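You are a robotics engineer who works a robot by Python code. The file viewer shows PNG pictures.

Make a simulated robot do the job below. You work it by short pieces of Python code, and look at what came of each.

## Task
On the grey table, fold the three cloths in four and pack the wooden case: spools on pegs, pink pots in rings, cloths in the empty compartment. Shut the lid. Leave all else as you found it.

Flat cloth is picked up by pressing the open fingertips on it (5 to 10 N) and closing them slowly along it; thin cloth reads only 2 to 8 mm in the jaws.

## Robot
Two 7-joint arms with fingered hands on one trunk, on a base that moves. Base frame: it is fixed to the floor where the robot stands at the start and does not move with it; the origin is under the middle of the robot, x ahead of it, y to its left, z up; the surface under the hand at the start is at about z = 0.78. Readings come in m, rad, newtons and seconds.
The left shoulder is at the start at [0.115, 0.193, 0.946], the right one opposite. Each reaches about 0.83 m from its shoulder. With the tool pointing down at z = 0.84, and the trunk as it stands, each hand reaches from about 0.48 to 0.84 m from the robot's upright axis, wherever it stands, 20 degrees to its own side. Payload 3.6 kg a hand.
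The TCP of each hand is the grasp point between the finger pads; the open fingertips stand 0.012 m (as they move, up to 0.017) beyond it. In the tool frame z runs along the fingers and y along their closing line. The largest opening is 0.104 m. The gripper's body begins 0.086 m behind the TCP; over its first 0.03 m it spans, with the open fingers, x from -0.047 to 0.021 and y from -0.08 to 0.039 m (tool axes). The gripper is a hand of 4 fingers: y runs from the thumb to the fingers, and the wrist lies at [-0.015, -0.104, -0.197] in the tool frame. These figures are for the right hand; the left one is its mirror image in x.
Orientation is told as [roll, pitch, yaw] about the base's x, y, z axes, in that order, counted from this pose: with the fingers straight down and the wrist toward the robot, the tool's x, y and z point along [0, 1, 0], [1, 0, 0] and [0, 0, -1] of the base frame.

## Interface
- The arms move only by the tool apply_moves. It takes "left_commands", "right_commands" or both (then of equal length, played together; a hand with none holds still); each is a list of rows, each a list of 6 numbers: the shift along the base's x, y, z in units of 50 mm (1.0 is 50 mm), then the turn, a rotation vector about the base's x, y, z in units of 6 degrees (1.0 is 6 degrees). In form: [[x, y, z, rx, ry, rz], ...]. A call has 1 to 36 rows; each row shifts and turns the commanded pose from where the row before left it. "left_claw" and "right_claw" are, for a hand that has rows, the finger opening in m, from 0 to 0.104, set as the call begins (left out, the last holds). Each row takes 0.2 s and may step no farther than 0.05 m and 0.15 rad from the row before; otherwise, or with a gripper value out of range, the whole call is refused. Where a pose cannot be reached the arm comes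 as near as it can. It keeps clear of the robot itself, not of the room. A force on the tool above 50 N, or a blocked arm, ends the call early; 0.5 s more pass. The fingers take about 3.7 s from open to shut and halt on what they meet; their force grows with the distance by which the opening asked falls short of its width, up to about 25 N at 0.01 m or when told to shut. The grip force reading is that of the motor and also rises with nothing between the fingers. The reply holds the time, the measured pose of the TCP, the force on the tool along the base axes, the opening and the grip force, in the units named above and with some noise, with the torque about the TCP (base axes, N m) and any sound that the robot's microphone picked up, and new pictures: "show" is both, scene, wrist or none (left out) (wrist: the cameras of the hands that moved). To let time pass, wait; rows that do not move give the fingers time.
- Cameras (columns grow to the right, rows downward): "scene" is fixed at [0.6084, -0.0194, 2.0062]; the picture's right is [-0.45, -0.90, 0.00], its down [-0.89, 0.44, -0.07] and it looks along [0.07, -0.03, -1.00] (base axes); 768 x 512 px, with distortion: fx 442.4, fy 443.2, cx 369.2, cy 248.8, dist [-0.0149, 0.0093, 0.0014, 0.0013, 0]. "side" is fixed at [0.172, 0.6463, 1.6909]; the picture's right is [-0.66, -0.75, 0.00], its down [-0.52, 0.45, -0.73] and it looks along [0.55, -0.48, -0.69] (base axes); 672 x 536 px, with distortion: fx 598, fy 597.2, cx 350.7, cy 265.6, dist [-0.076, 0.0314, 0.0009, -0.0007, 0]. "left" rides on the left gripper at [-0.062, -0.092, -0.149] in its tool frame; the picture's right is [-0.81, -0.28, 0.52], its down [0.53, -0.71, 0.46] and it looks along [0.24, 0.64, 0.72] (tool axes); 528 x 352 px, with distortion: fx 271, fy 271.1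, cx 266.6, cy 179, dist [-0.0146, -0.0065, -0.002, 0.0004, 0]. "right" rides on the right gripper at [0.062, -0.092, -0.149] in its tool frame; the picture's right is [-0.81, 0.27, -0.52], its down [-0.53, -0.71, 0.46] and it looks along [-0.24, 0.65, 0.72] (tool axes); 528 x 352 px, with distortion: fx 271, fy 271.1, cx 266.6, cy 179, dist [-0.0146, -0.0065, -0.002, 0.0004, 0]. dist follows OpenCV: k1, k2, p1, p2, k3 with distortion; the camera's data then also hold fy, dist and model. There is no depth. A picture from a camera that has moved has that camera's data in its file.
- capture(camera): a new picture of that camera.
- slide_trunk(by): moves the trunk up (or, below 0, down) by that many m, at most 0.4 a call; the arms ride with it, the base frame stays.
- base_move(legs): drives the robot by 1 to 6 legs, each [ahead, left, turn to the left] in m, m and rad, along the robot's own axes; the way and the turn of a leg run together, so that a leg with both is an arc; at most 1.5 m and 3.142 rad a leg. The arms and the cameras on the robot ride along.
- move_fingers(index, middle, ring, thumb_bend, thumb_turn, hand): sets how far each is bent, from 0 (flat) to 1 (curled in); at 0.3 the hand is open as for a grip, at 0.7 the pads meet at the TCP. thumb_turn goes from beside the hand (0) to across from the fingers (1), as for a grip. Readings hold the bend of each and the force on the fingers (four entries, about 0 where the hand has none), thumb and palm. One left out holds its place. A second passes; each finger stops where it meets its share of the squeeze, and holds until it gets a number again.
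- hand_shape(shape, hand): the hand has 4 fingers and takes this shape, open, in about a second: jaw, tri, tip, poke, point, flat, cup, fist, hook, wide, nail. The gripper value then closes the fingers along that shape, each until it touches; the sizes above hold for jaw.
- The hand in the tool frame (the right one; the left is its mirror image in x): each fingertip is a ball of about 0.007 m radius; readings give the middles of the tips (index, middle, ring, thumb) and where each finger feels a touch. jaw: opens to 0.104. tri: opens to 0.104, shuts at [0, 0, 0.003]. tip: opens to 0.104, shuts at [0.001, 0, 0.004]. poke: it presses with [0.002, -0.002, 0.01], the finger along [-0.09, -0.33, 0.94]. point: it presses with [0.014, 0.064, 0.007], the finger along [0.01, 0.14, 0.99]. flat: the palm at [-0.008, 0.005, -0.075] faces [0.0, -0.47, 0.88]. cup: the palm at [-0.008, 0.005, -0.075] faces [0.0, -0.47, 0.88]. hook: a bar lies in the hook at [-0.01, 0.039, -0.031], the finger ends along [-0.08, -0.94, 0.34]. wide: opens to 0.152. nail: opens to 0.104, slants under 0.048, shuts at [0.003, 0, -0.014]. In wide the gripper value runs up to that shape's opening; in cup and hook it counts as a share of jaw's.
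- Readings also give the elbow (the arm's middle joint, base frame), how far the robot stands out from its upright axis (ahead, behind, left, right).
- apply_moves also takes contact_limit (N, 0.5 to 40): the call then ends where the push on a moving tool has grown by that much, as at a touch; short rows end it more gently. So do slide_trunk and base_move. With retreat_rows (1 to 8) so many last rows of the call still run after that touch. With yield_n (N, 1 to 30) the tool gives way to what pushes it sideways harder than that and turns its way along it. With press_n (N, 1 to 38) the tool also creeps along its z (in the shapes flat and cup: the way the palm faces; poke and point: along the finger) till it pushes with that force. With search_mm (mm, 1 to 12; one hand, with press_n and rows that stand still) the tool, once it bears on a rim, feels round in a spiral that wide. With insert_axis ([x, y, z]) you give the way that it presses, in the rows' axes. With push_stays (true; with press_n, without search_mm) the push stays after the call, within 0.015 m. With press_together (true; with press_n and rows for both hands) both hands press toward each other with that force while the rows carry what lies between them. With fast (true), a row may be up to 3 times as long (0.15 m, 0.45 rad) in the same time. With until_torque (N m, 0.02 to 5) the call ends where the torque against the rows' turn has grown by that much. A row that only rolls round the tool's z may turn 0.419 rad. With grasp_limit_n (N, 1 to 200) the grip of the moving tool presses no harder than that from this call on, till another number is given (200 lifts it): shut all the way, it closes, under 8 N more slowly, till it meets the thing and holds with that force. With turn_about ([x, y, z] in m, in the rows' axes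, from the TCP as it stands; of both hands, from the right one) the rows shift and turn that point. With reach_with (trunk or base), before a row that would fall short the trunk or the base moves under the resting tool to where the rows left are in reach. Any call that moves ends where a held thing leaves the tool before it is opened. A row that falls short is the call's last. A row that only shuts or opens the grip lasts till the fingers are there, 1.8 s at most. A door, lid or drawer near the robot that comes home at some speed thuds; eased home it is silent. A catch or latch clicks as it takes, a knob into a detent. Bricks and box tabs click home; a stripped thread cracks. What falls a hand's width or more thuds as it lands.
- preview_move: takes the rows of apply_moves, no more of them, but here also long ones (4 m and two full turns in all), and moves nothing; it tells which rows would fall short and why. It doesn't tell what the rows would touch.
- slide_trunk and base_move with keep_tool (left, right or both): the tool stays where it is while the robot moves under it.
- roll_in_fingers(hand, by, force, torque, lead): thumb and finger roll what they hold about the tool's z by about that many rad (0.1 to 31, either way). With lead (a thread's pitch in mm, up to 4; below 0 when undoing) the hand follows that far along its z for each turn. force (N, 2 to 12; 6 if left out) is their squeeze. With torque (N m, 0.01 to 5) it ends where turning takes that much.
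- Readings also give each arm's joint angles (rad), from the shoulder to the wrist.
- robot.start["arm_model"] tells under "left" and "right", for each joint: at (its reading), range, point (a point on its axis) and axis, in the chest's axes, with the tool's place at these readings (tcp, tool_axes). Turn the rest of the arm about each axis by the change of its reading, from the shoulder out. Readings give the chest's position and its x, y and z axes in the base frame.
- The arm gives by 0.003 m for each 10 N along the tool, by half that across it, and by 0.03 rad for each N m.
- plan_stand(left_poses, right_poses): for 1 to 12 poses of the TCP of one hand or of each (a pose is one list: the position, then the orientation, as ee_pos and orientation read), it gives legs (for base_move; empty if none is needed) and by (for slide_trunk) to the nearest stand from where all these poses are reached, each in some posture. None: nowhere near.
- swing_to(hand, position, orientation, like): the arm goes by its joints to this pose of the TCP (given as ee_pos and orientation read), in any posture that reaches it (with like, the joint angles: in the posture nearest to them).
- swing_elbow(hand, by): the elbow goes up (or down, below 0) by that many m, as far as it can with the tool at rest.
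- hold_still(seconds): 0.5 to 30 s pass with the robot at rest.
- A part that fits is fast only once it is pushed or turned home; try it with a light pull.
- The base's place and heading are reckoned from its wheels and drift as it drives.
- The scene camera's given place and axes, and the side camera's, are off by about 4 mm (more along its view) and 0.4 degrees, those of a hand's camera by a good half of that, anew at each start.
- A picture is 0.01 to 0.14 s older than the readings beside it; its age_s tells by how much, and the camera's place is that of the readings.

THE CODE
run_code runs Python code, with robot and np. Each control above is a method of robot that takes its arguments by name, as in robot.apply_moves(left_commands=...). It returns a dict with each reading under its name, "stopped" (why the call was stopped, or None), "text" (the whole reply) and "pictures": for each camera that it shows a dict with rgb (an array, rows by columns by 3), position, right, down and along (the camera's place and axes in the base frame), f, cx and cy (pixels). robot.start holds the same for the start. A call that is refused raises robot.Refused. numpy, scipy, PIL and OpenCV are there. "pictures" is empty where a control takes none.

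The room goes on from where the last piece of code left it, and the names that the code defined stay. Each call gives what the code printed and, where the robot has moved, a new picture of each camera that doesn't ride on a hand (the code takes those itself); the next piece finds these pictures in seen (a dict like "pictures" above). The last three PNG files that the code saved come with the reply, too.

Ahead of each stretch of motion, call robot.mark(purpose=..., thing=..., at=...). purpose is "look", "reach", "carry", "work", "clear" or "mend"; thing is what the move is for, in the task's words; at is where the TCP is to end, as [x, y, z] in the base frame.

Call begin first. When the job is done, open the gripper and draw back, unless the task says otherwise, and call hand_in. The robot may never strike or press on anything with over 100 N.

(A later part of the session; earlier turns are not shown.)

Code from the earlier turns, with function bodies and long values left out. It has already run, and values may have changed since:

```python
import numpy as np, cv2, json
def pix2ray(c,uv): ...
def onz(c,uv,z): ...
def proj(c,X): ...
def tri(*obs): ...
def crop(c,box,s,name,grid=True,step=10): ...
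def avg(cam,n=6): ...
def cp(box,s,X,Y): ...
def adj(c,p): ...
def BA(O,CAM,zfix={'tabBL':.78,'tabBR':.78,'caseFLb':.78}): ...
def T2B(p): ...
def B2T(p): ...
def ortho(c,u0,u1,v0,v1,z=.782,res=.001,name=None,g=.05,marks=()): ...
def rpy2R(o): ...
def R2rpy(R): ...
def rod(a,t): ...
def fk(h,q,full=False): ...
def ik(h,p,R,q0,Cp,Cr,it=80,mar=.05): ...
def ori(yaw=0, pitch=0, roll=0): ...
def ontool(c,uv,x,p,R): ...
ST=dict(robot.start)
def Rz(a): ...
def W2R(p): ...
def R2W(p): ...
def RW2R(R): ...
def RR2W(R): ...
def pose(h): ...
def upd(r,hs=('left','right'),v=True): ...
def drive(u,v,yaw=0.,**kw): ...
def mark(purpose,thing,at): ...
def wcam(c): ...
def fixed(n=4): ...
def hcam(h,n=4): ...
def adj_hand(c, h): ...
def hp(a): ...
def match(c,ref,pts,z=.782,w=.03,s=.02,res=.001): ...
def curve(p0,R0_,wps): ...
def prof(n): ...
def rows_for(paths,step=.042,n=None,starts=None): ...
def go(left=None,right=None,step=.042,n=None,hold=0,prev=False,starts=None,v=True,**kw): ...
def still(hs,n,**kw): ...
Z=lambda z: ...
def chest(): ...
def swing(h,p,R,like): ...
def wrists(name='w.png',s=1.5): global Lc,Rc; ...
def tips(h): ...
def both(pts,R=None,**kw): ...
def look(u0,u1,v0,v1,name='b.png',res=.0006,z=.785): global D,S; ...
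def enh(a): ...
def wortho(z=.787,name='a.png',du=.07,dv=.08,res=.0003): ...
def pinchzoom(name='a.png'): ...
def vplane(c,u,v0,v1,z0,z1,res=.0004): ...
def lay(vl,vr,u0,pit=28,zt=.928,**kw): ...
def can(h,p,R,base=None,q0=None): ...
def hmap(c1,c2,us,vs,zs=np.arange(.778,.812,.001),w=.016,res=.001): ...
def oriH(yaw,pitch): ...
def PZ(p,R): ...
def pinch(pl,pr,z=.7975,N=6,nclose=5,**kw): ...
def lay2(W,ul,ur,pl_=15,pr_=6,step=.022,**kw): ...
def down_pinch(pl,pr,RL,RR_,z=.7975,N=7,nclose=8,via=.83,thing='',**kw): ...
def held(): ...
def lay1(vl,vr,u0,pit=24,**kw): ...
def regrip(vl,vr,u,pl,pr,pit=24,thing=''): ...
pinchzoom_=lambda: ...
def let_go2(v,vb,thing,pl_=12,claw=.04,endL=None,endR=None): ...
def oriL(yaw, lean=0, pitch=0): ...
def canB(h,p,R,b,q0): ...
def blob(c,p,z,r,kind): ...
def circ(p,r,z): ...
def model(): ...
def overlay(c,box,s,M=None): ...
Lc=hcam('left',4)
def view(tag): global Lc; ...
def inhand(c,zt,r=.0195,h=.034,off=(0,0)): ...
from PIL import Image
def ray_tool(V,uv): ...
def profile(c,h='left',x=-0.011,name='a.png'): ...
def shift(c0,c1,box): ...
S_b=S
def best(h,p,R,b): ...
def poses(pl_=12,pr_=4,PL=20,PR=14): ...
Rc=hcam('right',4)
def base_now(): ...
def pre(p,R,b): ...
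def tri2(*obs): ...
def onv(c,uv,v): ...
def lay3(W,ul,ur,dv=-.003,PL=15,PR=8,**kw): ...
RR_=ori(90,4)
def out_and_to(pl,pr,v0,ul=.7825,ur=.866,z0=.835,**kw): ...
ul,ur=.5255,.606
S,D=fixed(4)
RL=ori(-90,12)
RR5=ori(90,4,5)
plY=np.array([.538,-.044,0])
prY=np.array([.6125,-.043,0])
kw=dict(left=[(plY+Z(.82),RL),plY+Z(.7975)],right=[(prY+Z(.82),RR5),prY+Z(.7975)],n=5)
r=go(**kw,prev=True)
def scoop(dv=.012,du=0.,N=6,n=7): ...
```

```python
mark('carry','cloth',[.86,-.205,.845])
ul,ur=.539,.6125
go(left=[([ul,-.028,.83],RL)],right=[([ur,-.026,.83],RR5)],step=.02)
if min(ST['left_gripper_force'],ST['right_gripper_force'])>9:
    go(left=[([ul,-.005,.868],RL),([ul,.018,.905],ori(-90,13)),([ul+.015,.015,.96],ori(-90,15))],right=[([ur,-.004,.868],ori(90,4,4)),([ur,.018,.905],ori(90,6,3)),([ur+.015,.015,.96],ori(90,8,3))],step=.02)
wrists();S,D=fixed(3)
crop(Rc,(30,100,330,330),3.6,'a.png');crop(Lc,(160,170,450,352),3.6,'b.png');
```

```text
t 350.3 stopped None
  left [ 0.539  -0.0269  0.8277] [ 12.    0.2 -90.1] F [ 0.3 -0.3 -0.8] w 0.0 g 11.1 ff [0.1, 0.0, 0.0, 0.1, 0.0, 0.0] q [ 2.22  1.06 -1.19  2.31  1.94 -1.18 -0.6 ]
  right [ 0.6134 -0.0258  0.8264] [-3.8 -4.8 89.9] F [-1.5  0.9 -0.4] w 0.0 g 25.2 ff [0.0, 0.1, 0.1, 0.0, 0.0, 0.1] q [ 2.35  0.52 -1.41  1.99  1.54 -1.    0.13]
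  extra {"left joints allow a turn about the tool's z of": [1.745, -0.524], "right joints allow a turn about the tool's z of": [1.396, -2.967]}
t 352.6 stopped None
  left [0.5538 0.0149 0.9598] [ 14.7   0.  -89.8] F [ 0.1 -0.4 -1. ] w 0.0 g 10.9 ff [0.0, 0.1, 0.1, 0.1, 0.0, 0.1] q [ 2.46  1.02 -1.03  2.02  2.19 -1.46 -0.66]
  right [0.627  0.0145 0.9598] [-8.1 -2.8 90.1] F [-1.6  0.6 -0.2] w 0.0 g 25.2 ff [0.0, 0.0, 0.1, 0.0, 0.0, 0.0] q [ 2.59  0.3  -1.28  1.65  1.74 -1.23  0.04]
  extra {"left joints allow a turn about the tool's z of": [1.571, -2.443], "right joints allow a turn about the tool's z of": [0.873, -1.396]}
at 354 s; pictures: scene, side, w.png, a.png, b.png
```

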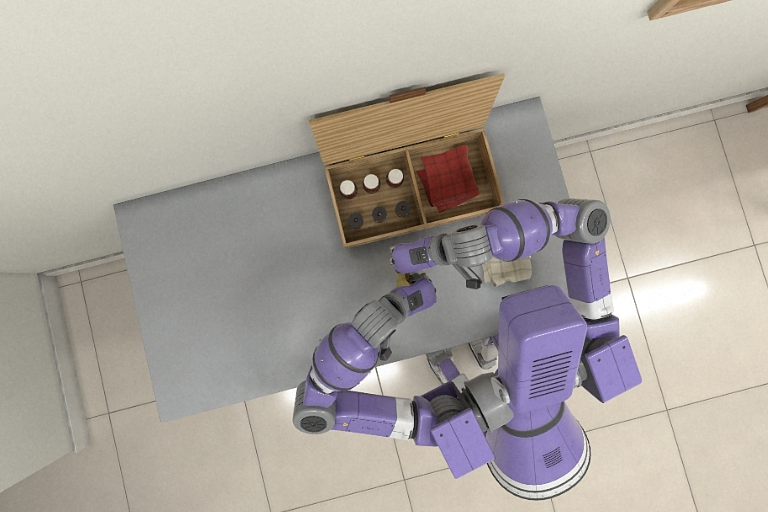

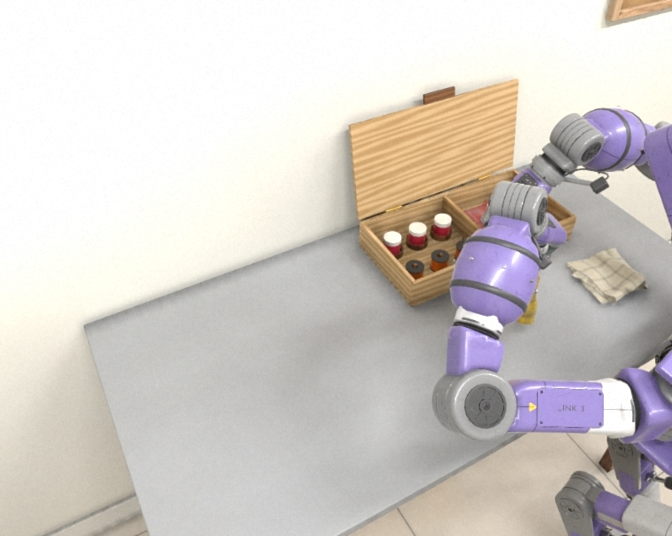

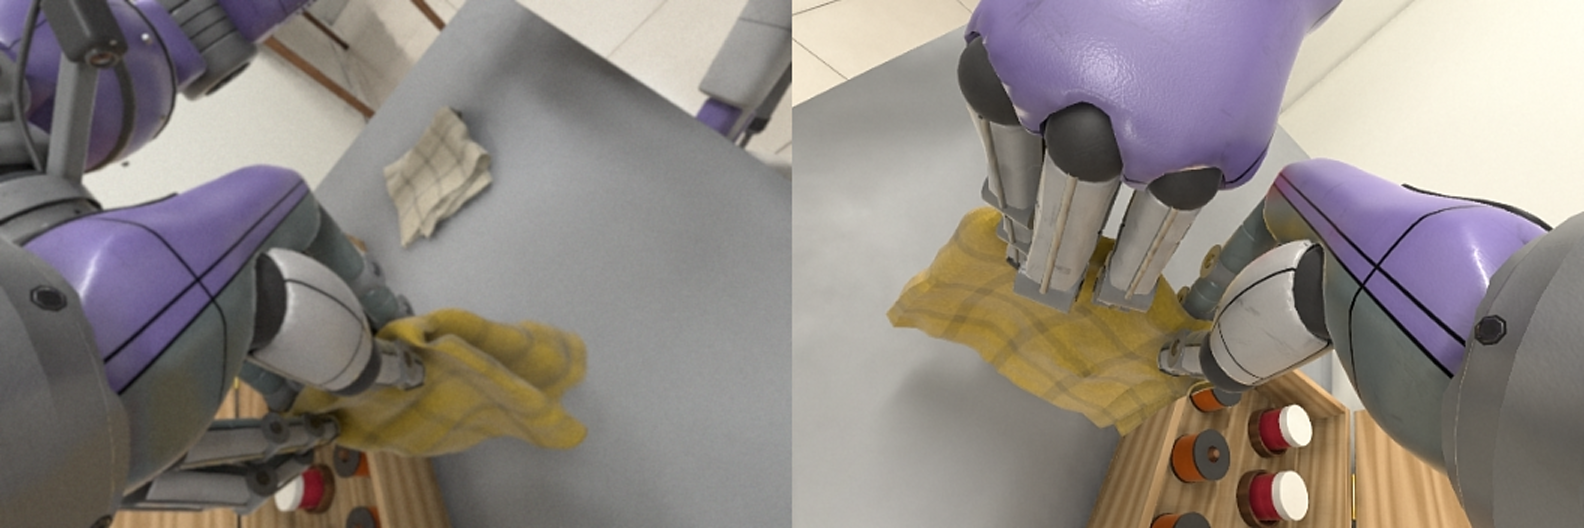

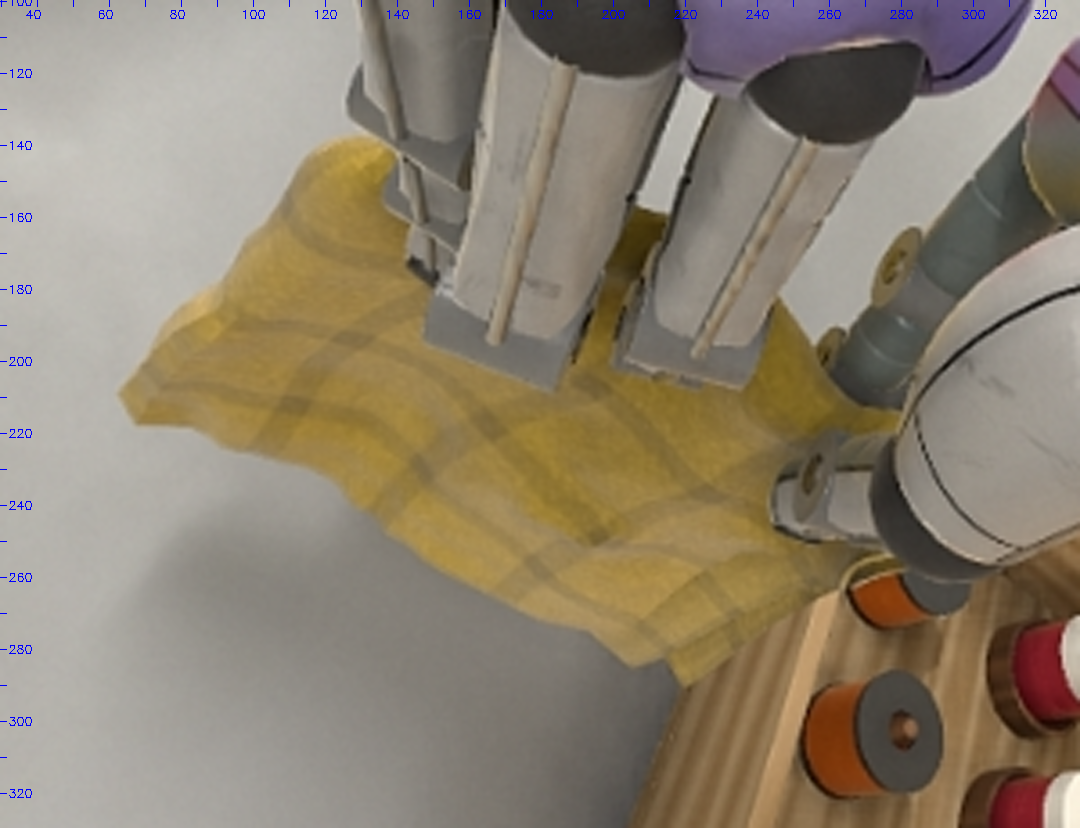

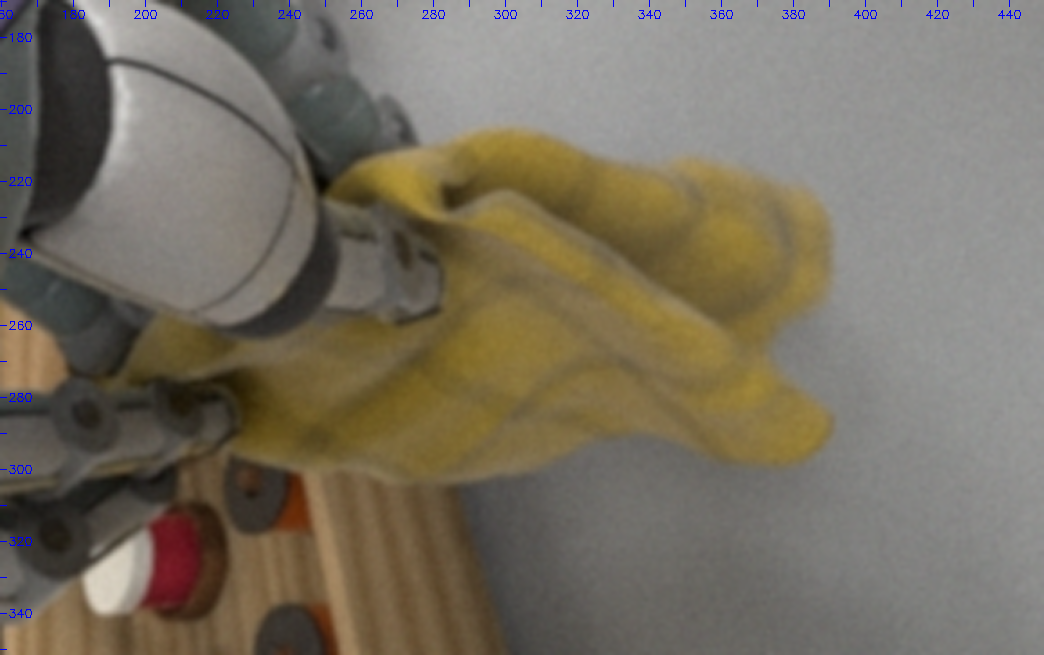

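```python
wrists();S,D=fixed(3)
crop(Rc,(30,100,330,330),3.6,'a.png');crop(Lc,(160,170,450,352),3.6,'b.png');crop(D,(490,260,580,340),8,'c.png')
print(tri2((Lc,(391,232)),(Rc,(63,209))),tri2((Lc,(391,232)),(D,(531,323))))
for z in(.83,.845,.86):print(z,B2T(onz(Lc,np.array([[391,287]],float),z)).round(3).tolist(),B2T(onz(Rc,np.array([[205,285],[220,290],[140,248]],float),z)).round(3).tolist())
```

```text
(array([0.5154, 0.0104, 0.8274]), [0.0029, 0.0029]) (array([0.5134, 0.0147, 0.8396]), [0.0022, 0.0022])
0.83 [[0.544, 0.053, 0.83]] [[0.659, 0.012, 0.83], [0.677, 0.015, 0.83], [0.584, 0.012, 0.83]]
0.845 [[0.539, 0.056, 0.845]] [[0.652, 0.006, 0.845], [0.669, 0.009, 0.845], [0.582, 0.006, 0.845]]
0.86 [[0.534, 0.059, 0.86]] [[0.646, 0.001, 0.86], [0.662, 0.004, 0.86], [0.579, 0.001, 0.86]]
at 354 s; pictures: a.png, b.png, c.png
```

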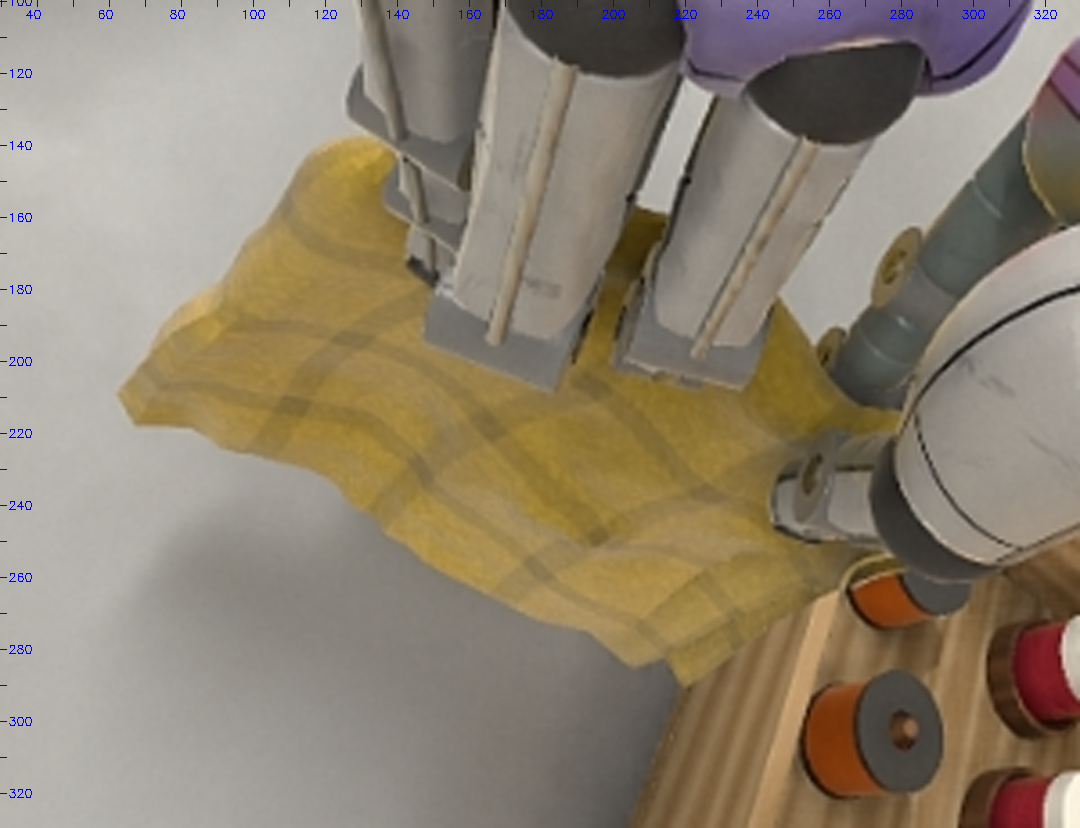

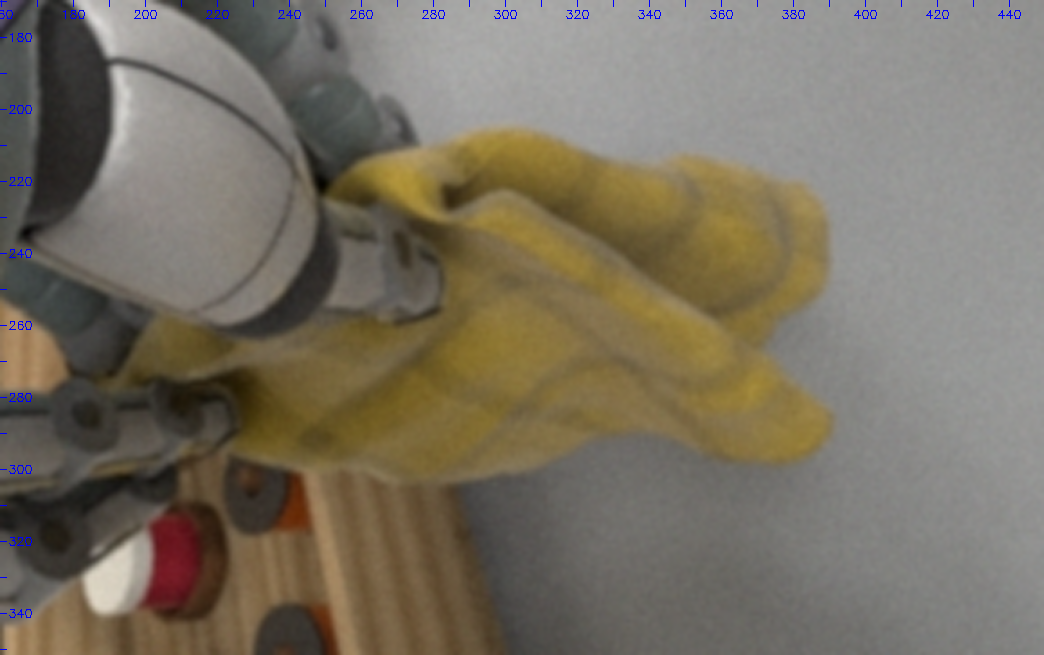

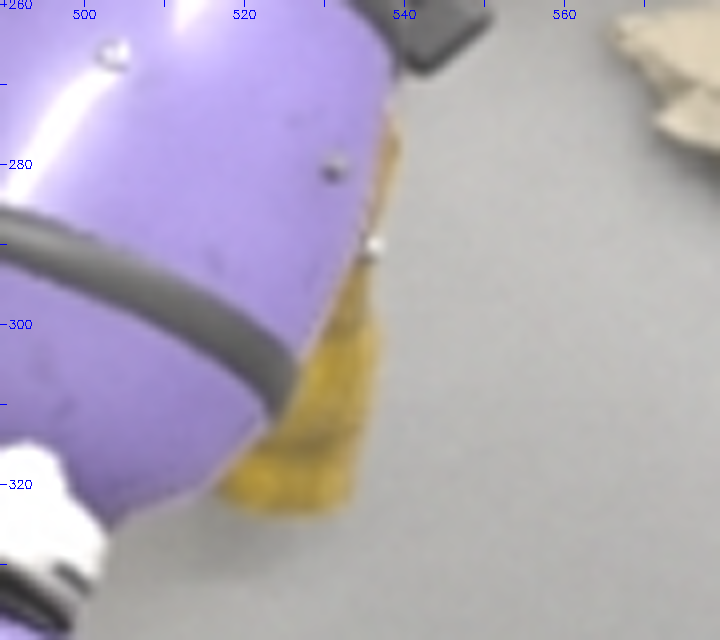

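```python
def lay3(W,ul,ur,dv=-.001,PL=15,PR=8,dr=0,**kw):
    return go(left=[([ul+(w[3] if len(w)>3 else 0),w[0],w[1]],ori(-90,PL,w[2])) for w in W],right=[([ur+(w[3] if len(w)>3 else 0),w[0]+dv,w[1]],ori(90,PR,w[2]+dr)) for w in W],**kw)
ul,ur=.770,.8435
Win=[(-0.02,0.998,1,-0.16),(-0.118,0.998,6,-0.02),(-0.135,0.988,8)]
Wlay=[(-.135,.968,8),(-.126,.947,10),(-.102,.923,13),(-.113,.908,18),(-.141,.893,24),(-.173,.873,28),(-.205,.847,28)]
r=lay3(Win+Wlay,ul,ur,prev=True,step=.025)
if 'every row' in r['text']:
    mark('carry','cloth',[ur,-.206,.847])
    lay3(Win,ul,ur,step=.026)
    wrists();S,D=fixed(3)
    Image.fromarray(np.hstack([ortho(c,0.66,0.95,-0.32,0.0,res=.0005,z=.86,g=.02) for c in (Lc,Rc)])).save('a.png')
```

```text
22 every row is in reach
left fingertips at the last pose, as now bent (base frame): [[0.694, -0.359, 0.839], [0.711, -0.365, 0.843], [0.726, -0.37, 0.852], [0.705, -0.349, 0.848]]
right fingertips at the last pose, as now bent (base frame): [[0.768, -0.366, 0.845], [0.781, -0.373, 0.846], [0.798, -0.382, 0.85], [0.769, -0.38, 0.84]]
t 357.2 stopped None
  left [ 0.77   -0.1349  0.9873] [ 14.9   8.2 -90.4] F [ 0.8 -0.3 -0.7] w 0.0 g 11.3 ff [0.0, 0.0, 0.1, 0.1, 0.0, 0.1] q [ 2.64  0.11 -1.28  0.92  1.92 -1.54 -0.94]
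  right [ 0.8441 -0.1363  0.9883] [-8.  -8.2 89.9] F [-1.7  0.9 -0.5] w 0.0 g 24.8 ff [0.1, 0.0, 0.1, 0.0, 0.1, 0.1] q [ 2.52  0.4  -1.15  0.85  1.91 -1.47 -0.83]
  extra {"left joints allow a turn about the tool's z of": [0.349, -2.269], "right joints allow a turn about the tool's z of": [1.396, -0.175]}
at 359 s; pictures: scene, side, w.png, a.png
```

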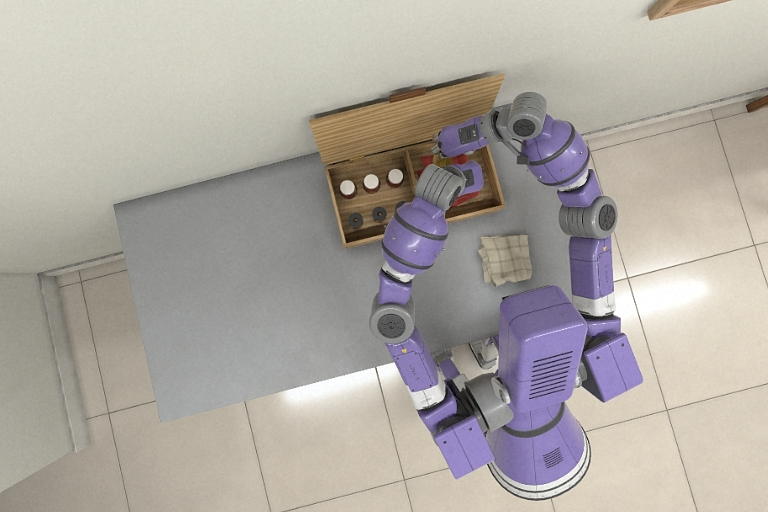

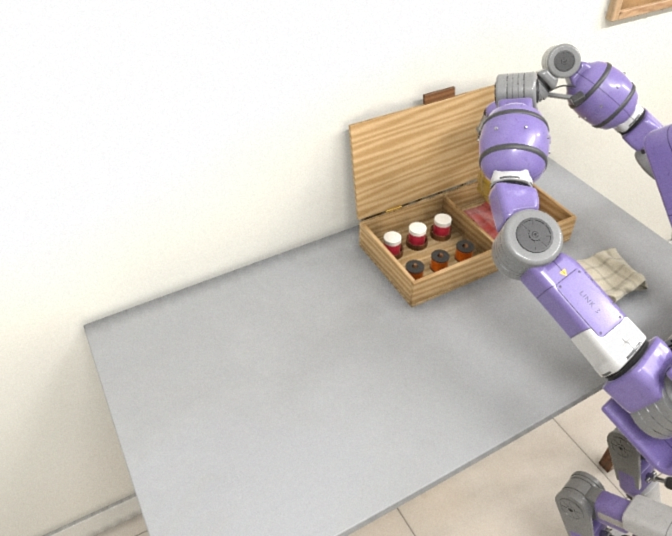

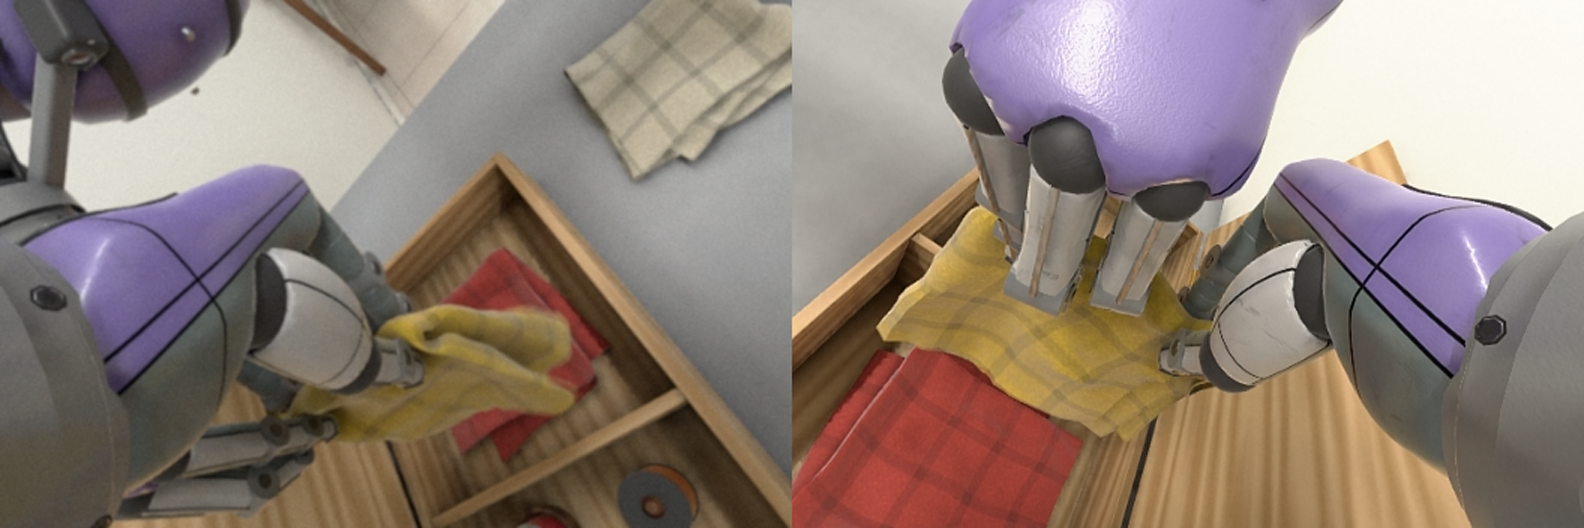

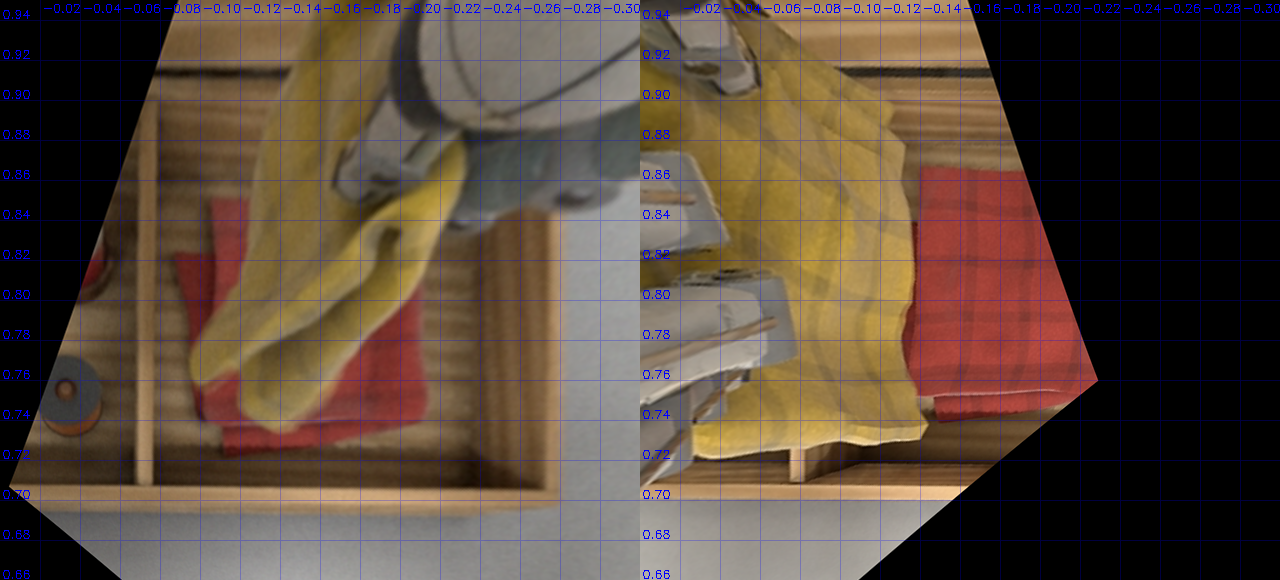

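```python
ul,ur=.767,.8405
Wlay=[(-.133,.968,8),(-.120,.947,10),(-.100,.925,13),(-.112,.909,18),(-.141,.894,24),(-.173,.874,28),(-.205,.847,28)]
mark('carry','cloth',[ur,-.206,.847])
lay3(Wlay,ul,ur,step=.013)
wrists();S,D=fixed(3)
Image.fromarray(np.hstack([ortho(c,0.68,0.93,-0.30,-0.05,res=.0005,z=.803,g=.02) for c in (Lc,S,D)])).save('a.png')
```

```text
t 363.2 stopped None
  left [ 0.7678 -0.2051  0.8473] [ 15.3  27.6 -89.8] F [ 0.   0.  -0.5] w 0.0 g 11.1 ff [0.0, 0.0, 0.0, 0.0, 0.0, 0.0] q [ 2.51 -0.13 -1.49  1.    1.67 -1.46 -0.77]
  right [ 0.8407 -0.2058  0.8472] [ -8.1 -27.8  89.9] F [-1.7  0.6 -0.5] w 0.0 g 25.1 ff [0.0, 0.0, 0.1, 0.1, 0.0, 0.1] q [ 1.98  0.8  -0.96  1.29  2.12 -1.12 -1.07]
  extra {"left joints allow a turn about the tool's z of": [0.349, -2.269], "right joints allow a turn about the tool's z of": [1.396, -1.047]}
at 363 s; pictures: scene, side, w.png, a.png
```

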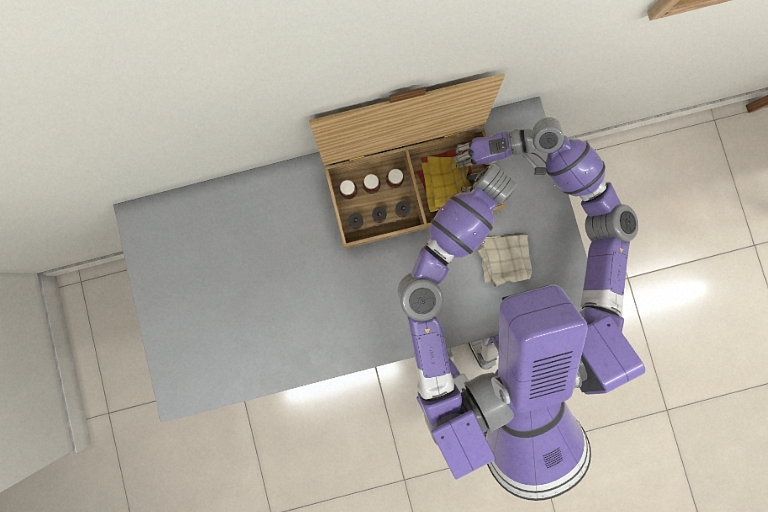

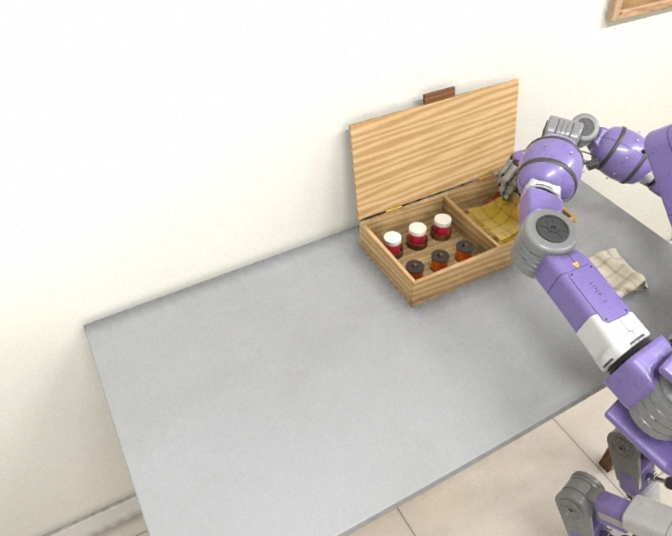

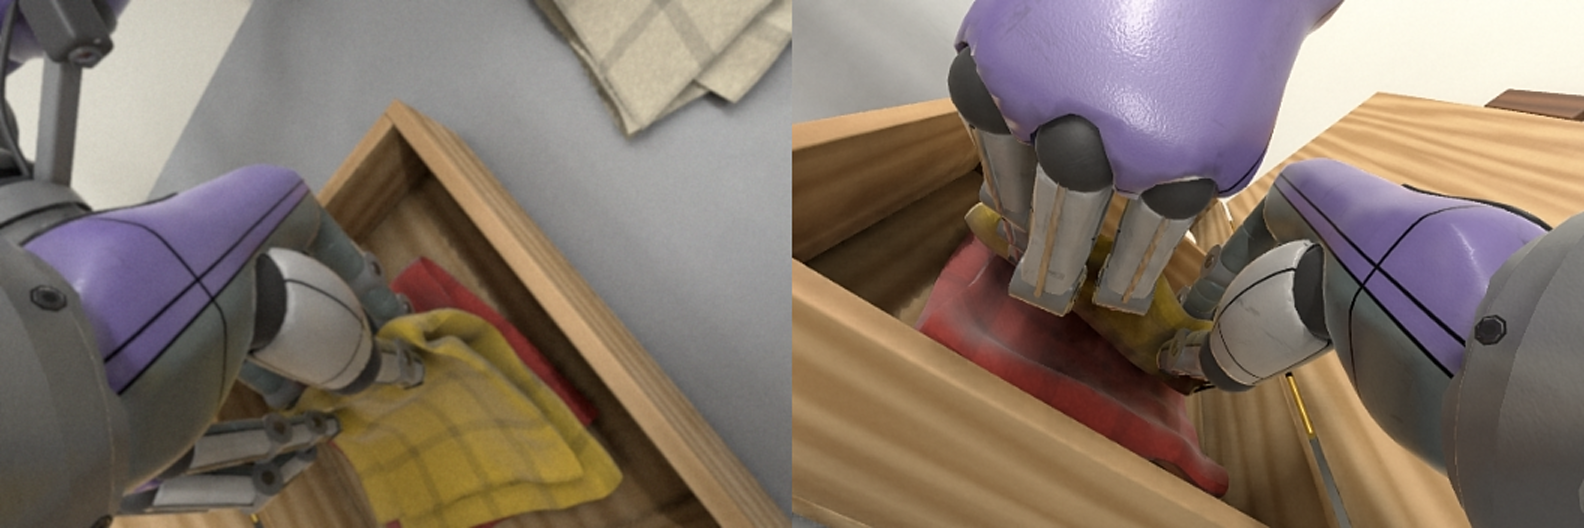

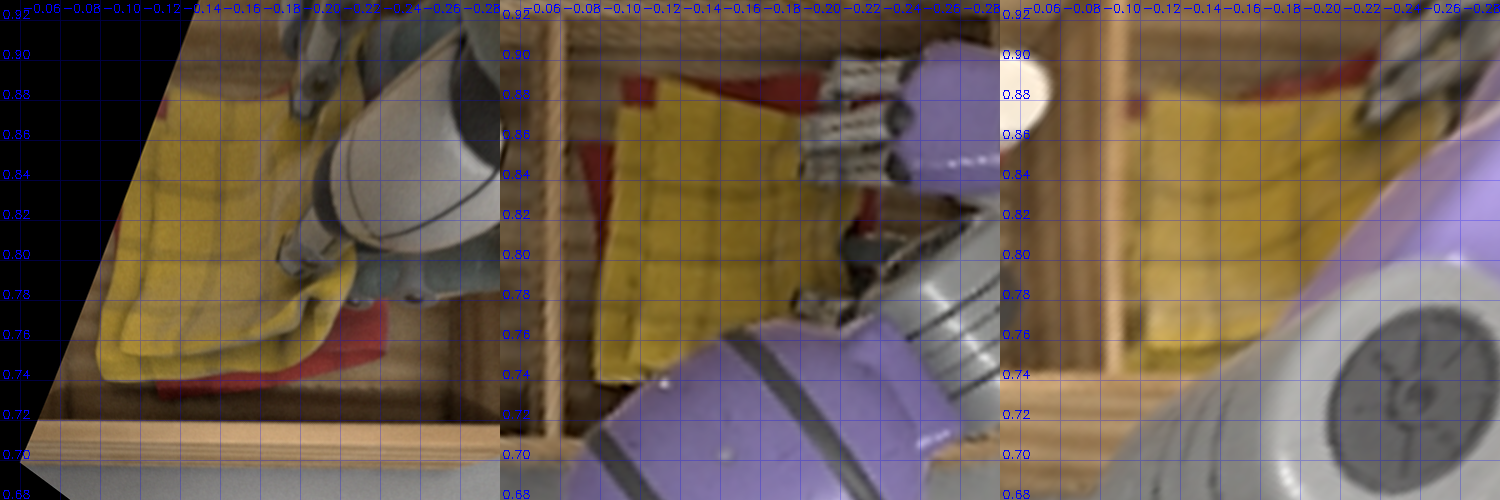

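```python
S,D=fixed(8)
Image.fromarray(np.hstack([ortho(c,0.47,0.66,-0.38,-0.17,res=.0004,z=.788,g=.02) for c in (S,D)])).save('a.png')
crop(D,(560,235,660,315),10,'b.png')
us=np.arange(.63,.485,-.015);vs=np.arange(-.20,-.355,-.012)
H,sc=hmap(S,D,us,vs,zs=np.arange(.778,.82,.001),w=.014)
print(np.round(vs,3));print(np.c_[(us*1000).round().astype(int),H])
```

```text
[-0.2   -0.212 -0.224 -0.236 -0.248 -0.26  -0.272 -0.284 -0.296 -0.308 -0.32  -0.332 -0.344]
[[630  11   6   4   3   3  12  11  12  18  19  19  20  20]
 [615  39  -2  17  26  24  13  12  16  18  18  19  19  19]
 [600  39  -2  -2  17  14  14  15  17  19  18  18  15  14]
 [585  39  15   2  14  13  13  14  16  19  19  14  11  10]
 [570  14   4   4   5   9  10  13  16  17  17  11   9   9]
 [555  35   9   6   4   6   7  13  16  17  15  10   9   9]
 [540  38   3   2   2   7   9  18  20  33  35  11  11  11]
 [525  39  -2  -2  14  14  18  22  24  33  36  15  15  15]
 [510   9  -2  -2  15  14  21  22  27  32  32  22  18  17]
 [495  11  22  16  13   9  18  19  26  32  32  30  20  11]]
at 363 s; pictures: a.png, b.png
```

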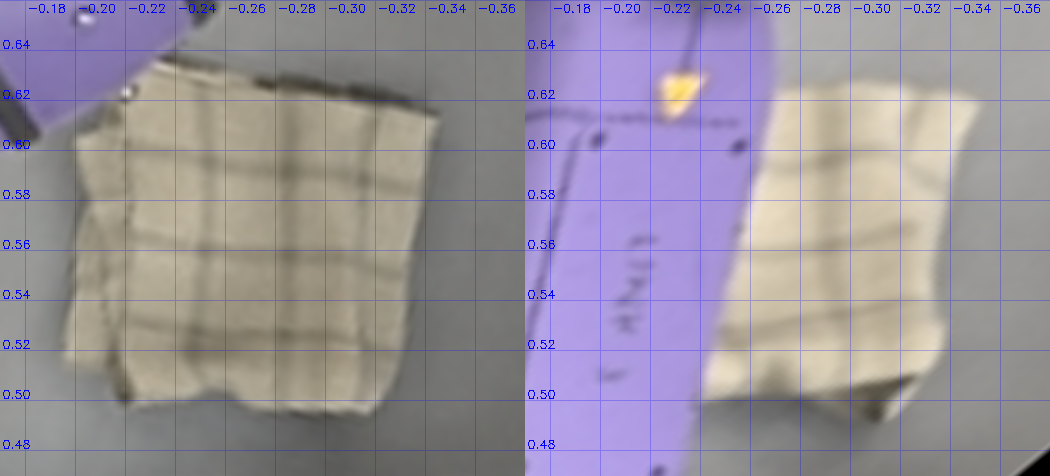

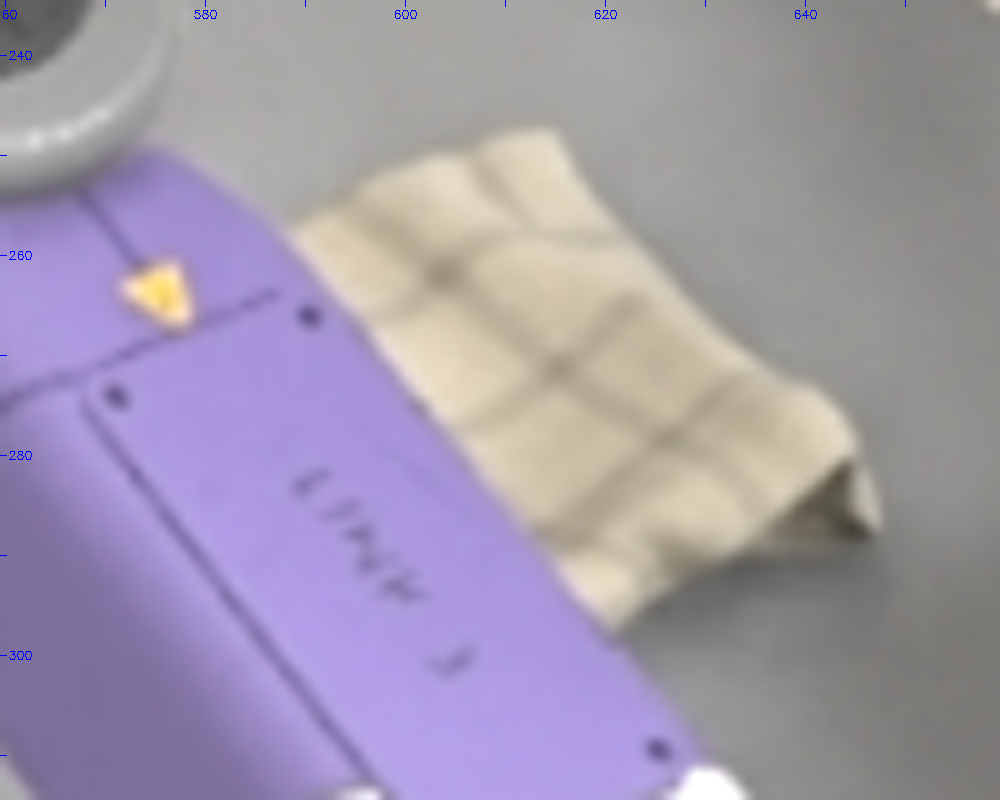

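```python
MB=Rz(np.radians(-10))
RLb=MB@ori(-90,12);RRb=MB@ori(90,4,5)
plB=np.array([.526,-.322,0]);prB=np.array([.5985,-.335,0])
v0=-.207;z0=.841
kw=dict(left=[([ul,v0-.004,z0+.04],ori(-90,15,25)),([ul-.05,v0-.025,.912],ori(-92,14,17)),([plB[0]+.04,plB[1]+.017,.895],MB@ori(-89,12,3)),(plB+Z(.85),RLb)],
        right=[([ur,v0-.005,z0+.04],ori(90,8,25)),([ur-.05,v0-.029,.912],ori(88,7,17)),([prB[0]+.04,prB[1]+.017,.895],MB@ori(91,4,6)),(prB+Z(.85),RRb)])
r=go(left=kw['left']+[plB+Z(.795)],right=kw['right']+[prB+Z(.795)],prev=True)
if 'every row' in r['text']:
    mark('clear','cloth',[ur,-.21,.90])
    lay3([(v0,z0,28)],ul,ur,n=5,left_claw=.032,right_claw=.032)
    mark('reach','cloth',prB+Z(.7975))
    go(**kw)
    wrists();S,D=fixed(4)
    Image.fromarray(np.hstack([ortho(S,0.68,0.93,-0.30,-0.05,res=.0004,z=.805,g=.02),ortho(D,0.68,0.93,-0.30,-0.05,res=.0004,z=.805,g=.02)])).save('a.png')
    Image.fromarray(np.hstack([ortho(c,0.47,0.66,-0.38,-0.19,res=.0004,z=.792,g=.02) for c in (Lc,Rc)])).save('b.png')
```

```text
12 every row is in reach
left fingertips at the last pose, as now bent (base frame): [[0.429, -0.426, 0.789], [0.445, -0.434, 0.793], [0.461, -0.436, 0.8], [0.442, -0.415, 0.792]]
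right fingertips at the last pose, as now bent (base frame): [[0.501, -0.443, 0.79], [0.514, -0.451, 0.791], [0.53, -0.461, 0.796], [0.501, -0.457, 0.79]]
t 364.5 stopped None
  left [ 0.7664 -0.2069  0.8415] [ 14.9  28.2 -90. ] F [-0.5 -0.2  0.2] w 0.0326 g 0.1 ff [0.0, 0.1, 0.0, 0.0, 0.0, 0.1] q [ 2.5  -0.13 -1.5   1.    1.66 -1.46 -0.77]
  right [ 0.8401 -0.2083  0.8406] [ -8.2 -28.3  90.4] F [-1.1  0.7 -0.4] w 0.0317 g 0.2 ff [0.1, 0.1, 0.0, 0.0, 0.0, 0.0] q [ 1.96  0.81 -0.94  1.29  2.13 -1.13 -1.1 ]
  extra {"left joints allow a turn about the tool's z of": [0.349, -2.269], "right joints allow a turn about the tool's z of": [1.396, -1.047]}
t 367.1 stopped None
  left [ 0.5257 -0.3224  0.849 ] [  11.8    0.1 -100. ] F [-0.2  0.2 -0.5] w 0.0326 g 0.0 ff [0.1, 0.0, 0.1, 0.1, 0.0, 0.1] q [ 2.51  0.08 -1.42  1.98  1.67 -0.98 -0.04]
  right [ 0.5981 -0.3348  0.8493] [-3.8 -4.9 79.6] F [-0.9  0.3 -0.4] w 0.0317 g 0.0 ff [0.0, 0.1, 0.0, 0.0, 0.0, 0.1] q [ 2.07  1.6  -1.    2.32  2.08 -1.13 -0.47]
  extra {"left joints allow a turn about the tool's z of": [1.396, -0.873], "right joints allow a turn about the tool's z of": [0.524, -2.967]}
at 367 s; pictures: scene, side, w.png, a.png, b.png
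```

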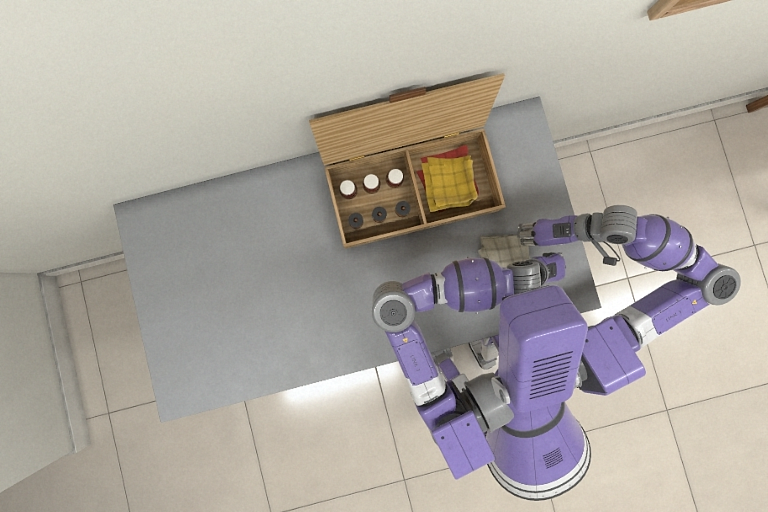

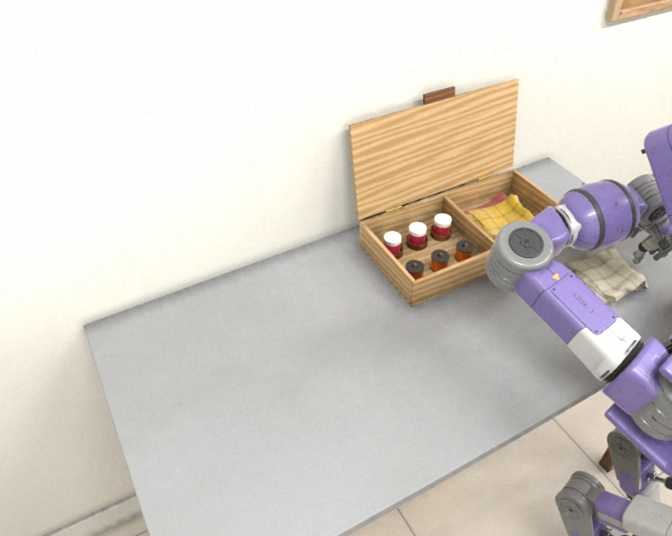

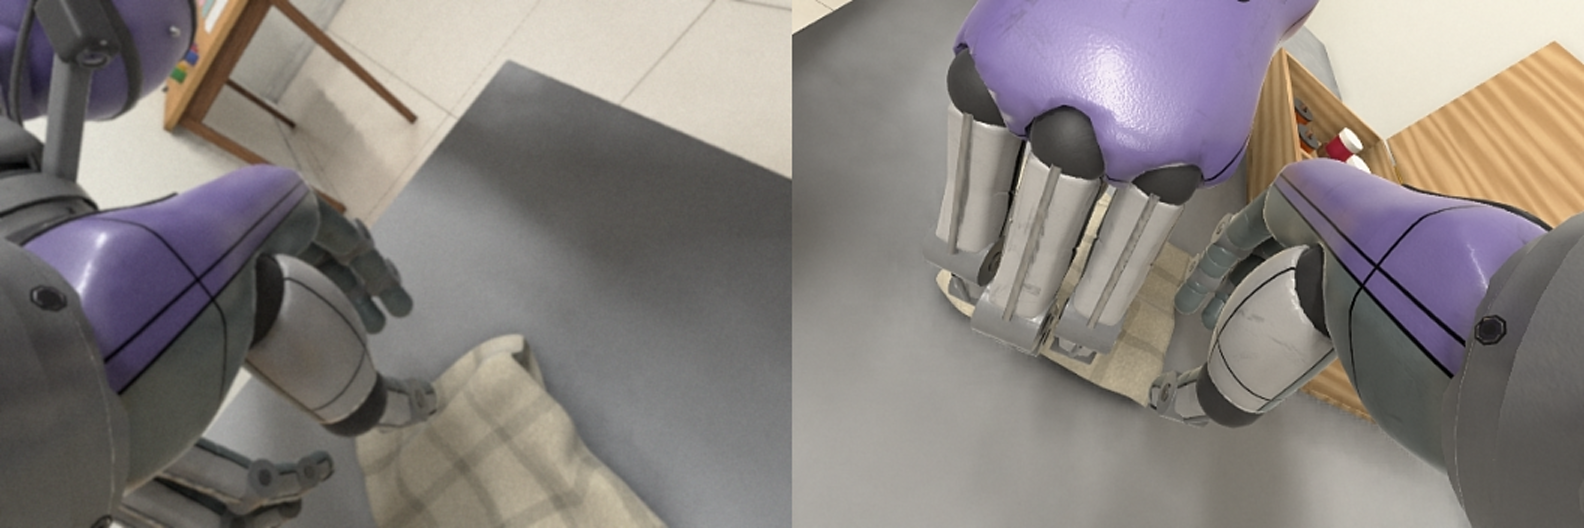

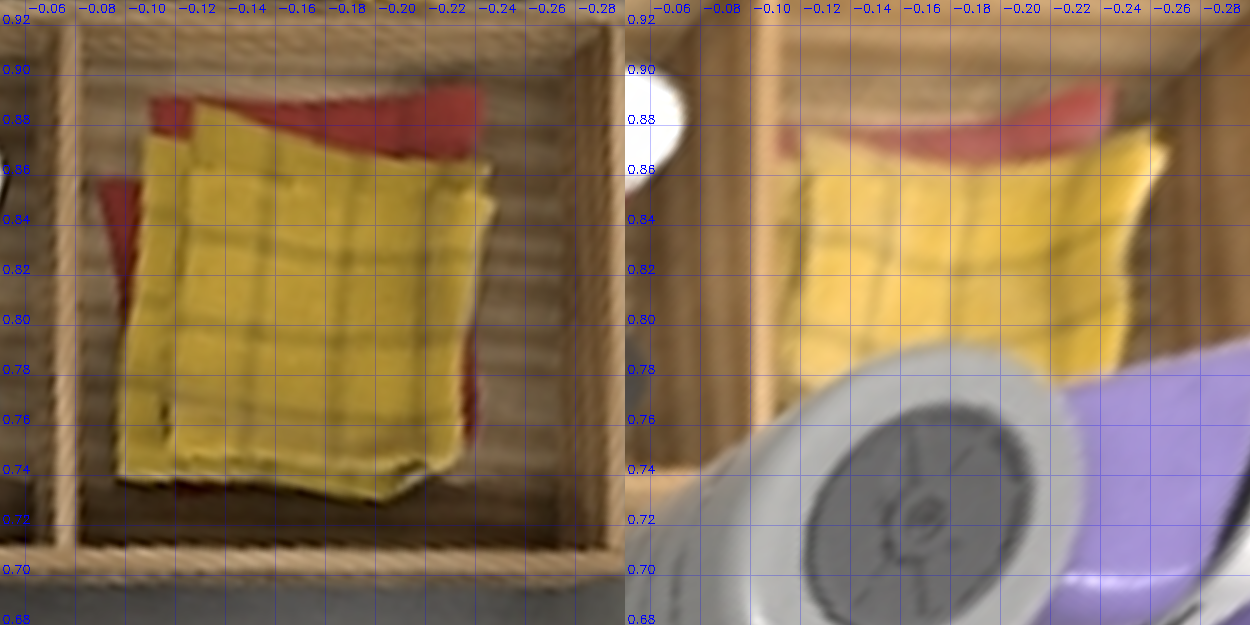

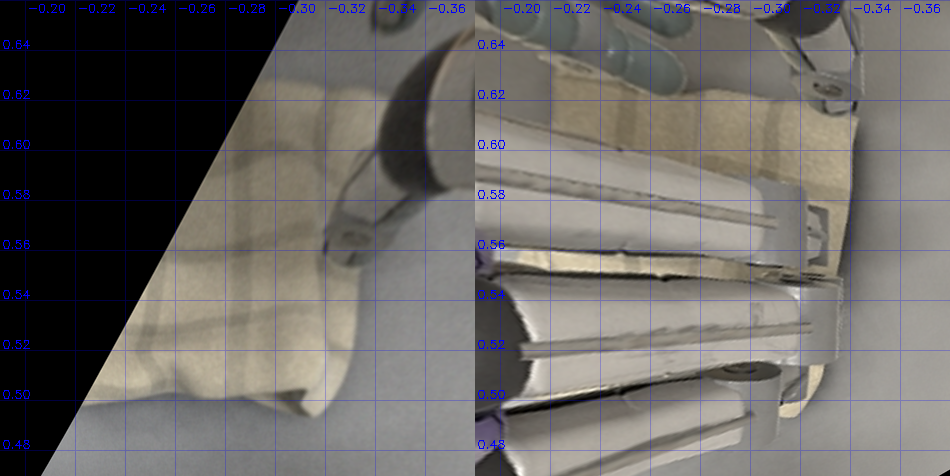

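```python
Lc=hcam('left',8);Rc=hcam('right',8)
a=crop(Rc,(85,160,265,300),6,'a.png');b=crop(Lc,(225,205,445,352),5,'b.png')
us=np.arange(.62,.49,-.012);vs=np.arange(-.26,-.35,-.008)
H,sc=hmap(S_b if False else Lc,Rc,us,vs,zs=np.arange(.778,.82,.001),w=.01)
for nm,o in [('far corner',[(Rc,(238,271)),(D,(614.5,247.5))]),('near corner',[(Rc,(99,184)),(Lc,(349,224))])]:
    print(nm,tri2(*o))
```

```text
far corner (array([ 0.6143, -0.3435,  0.7947]), [0.0003, 0.0003])
near corner (array([ 0.4941, -0.3152,  0.7908]), [0.0007, 0.0007])
at 367 s; pictures: a.png, b.png
```

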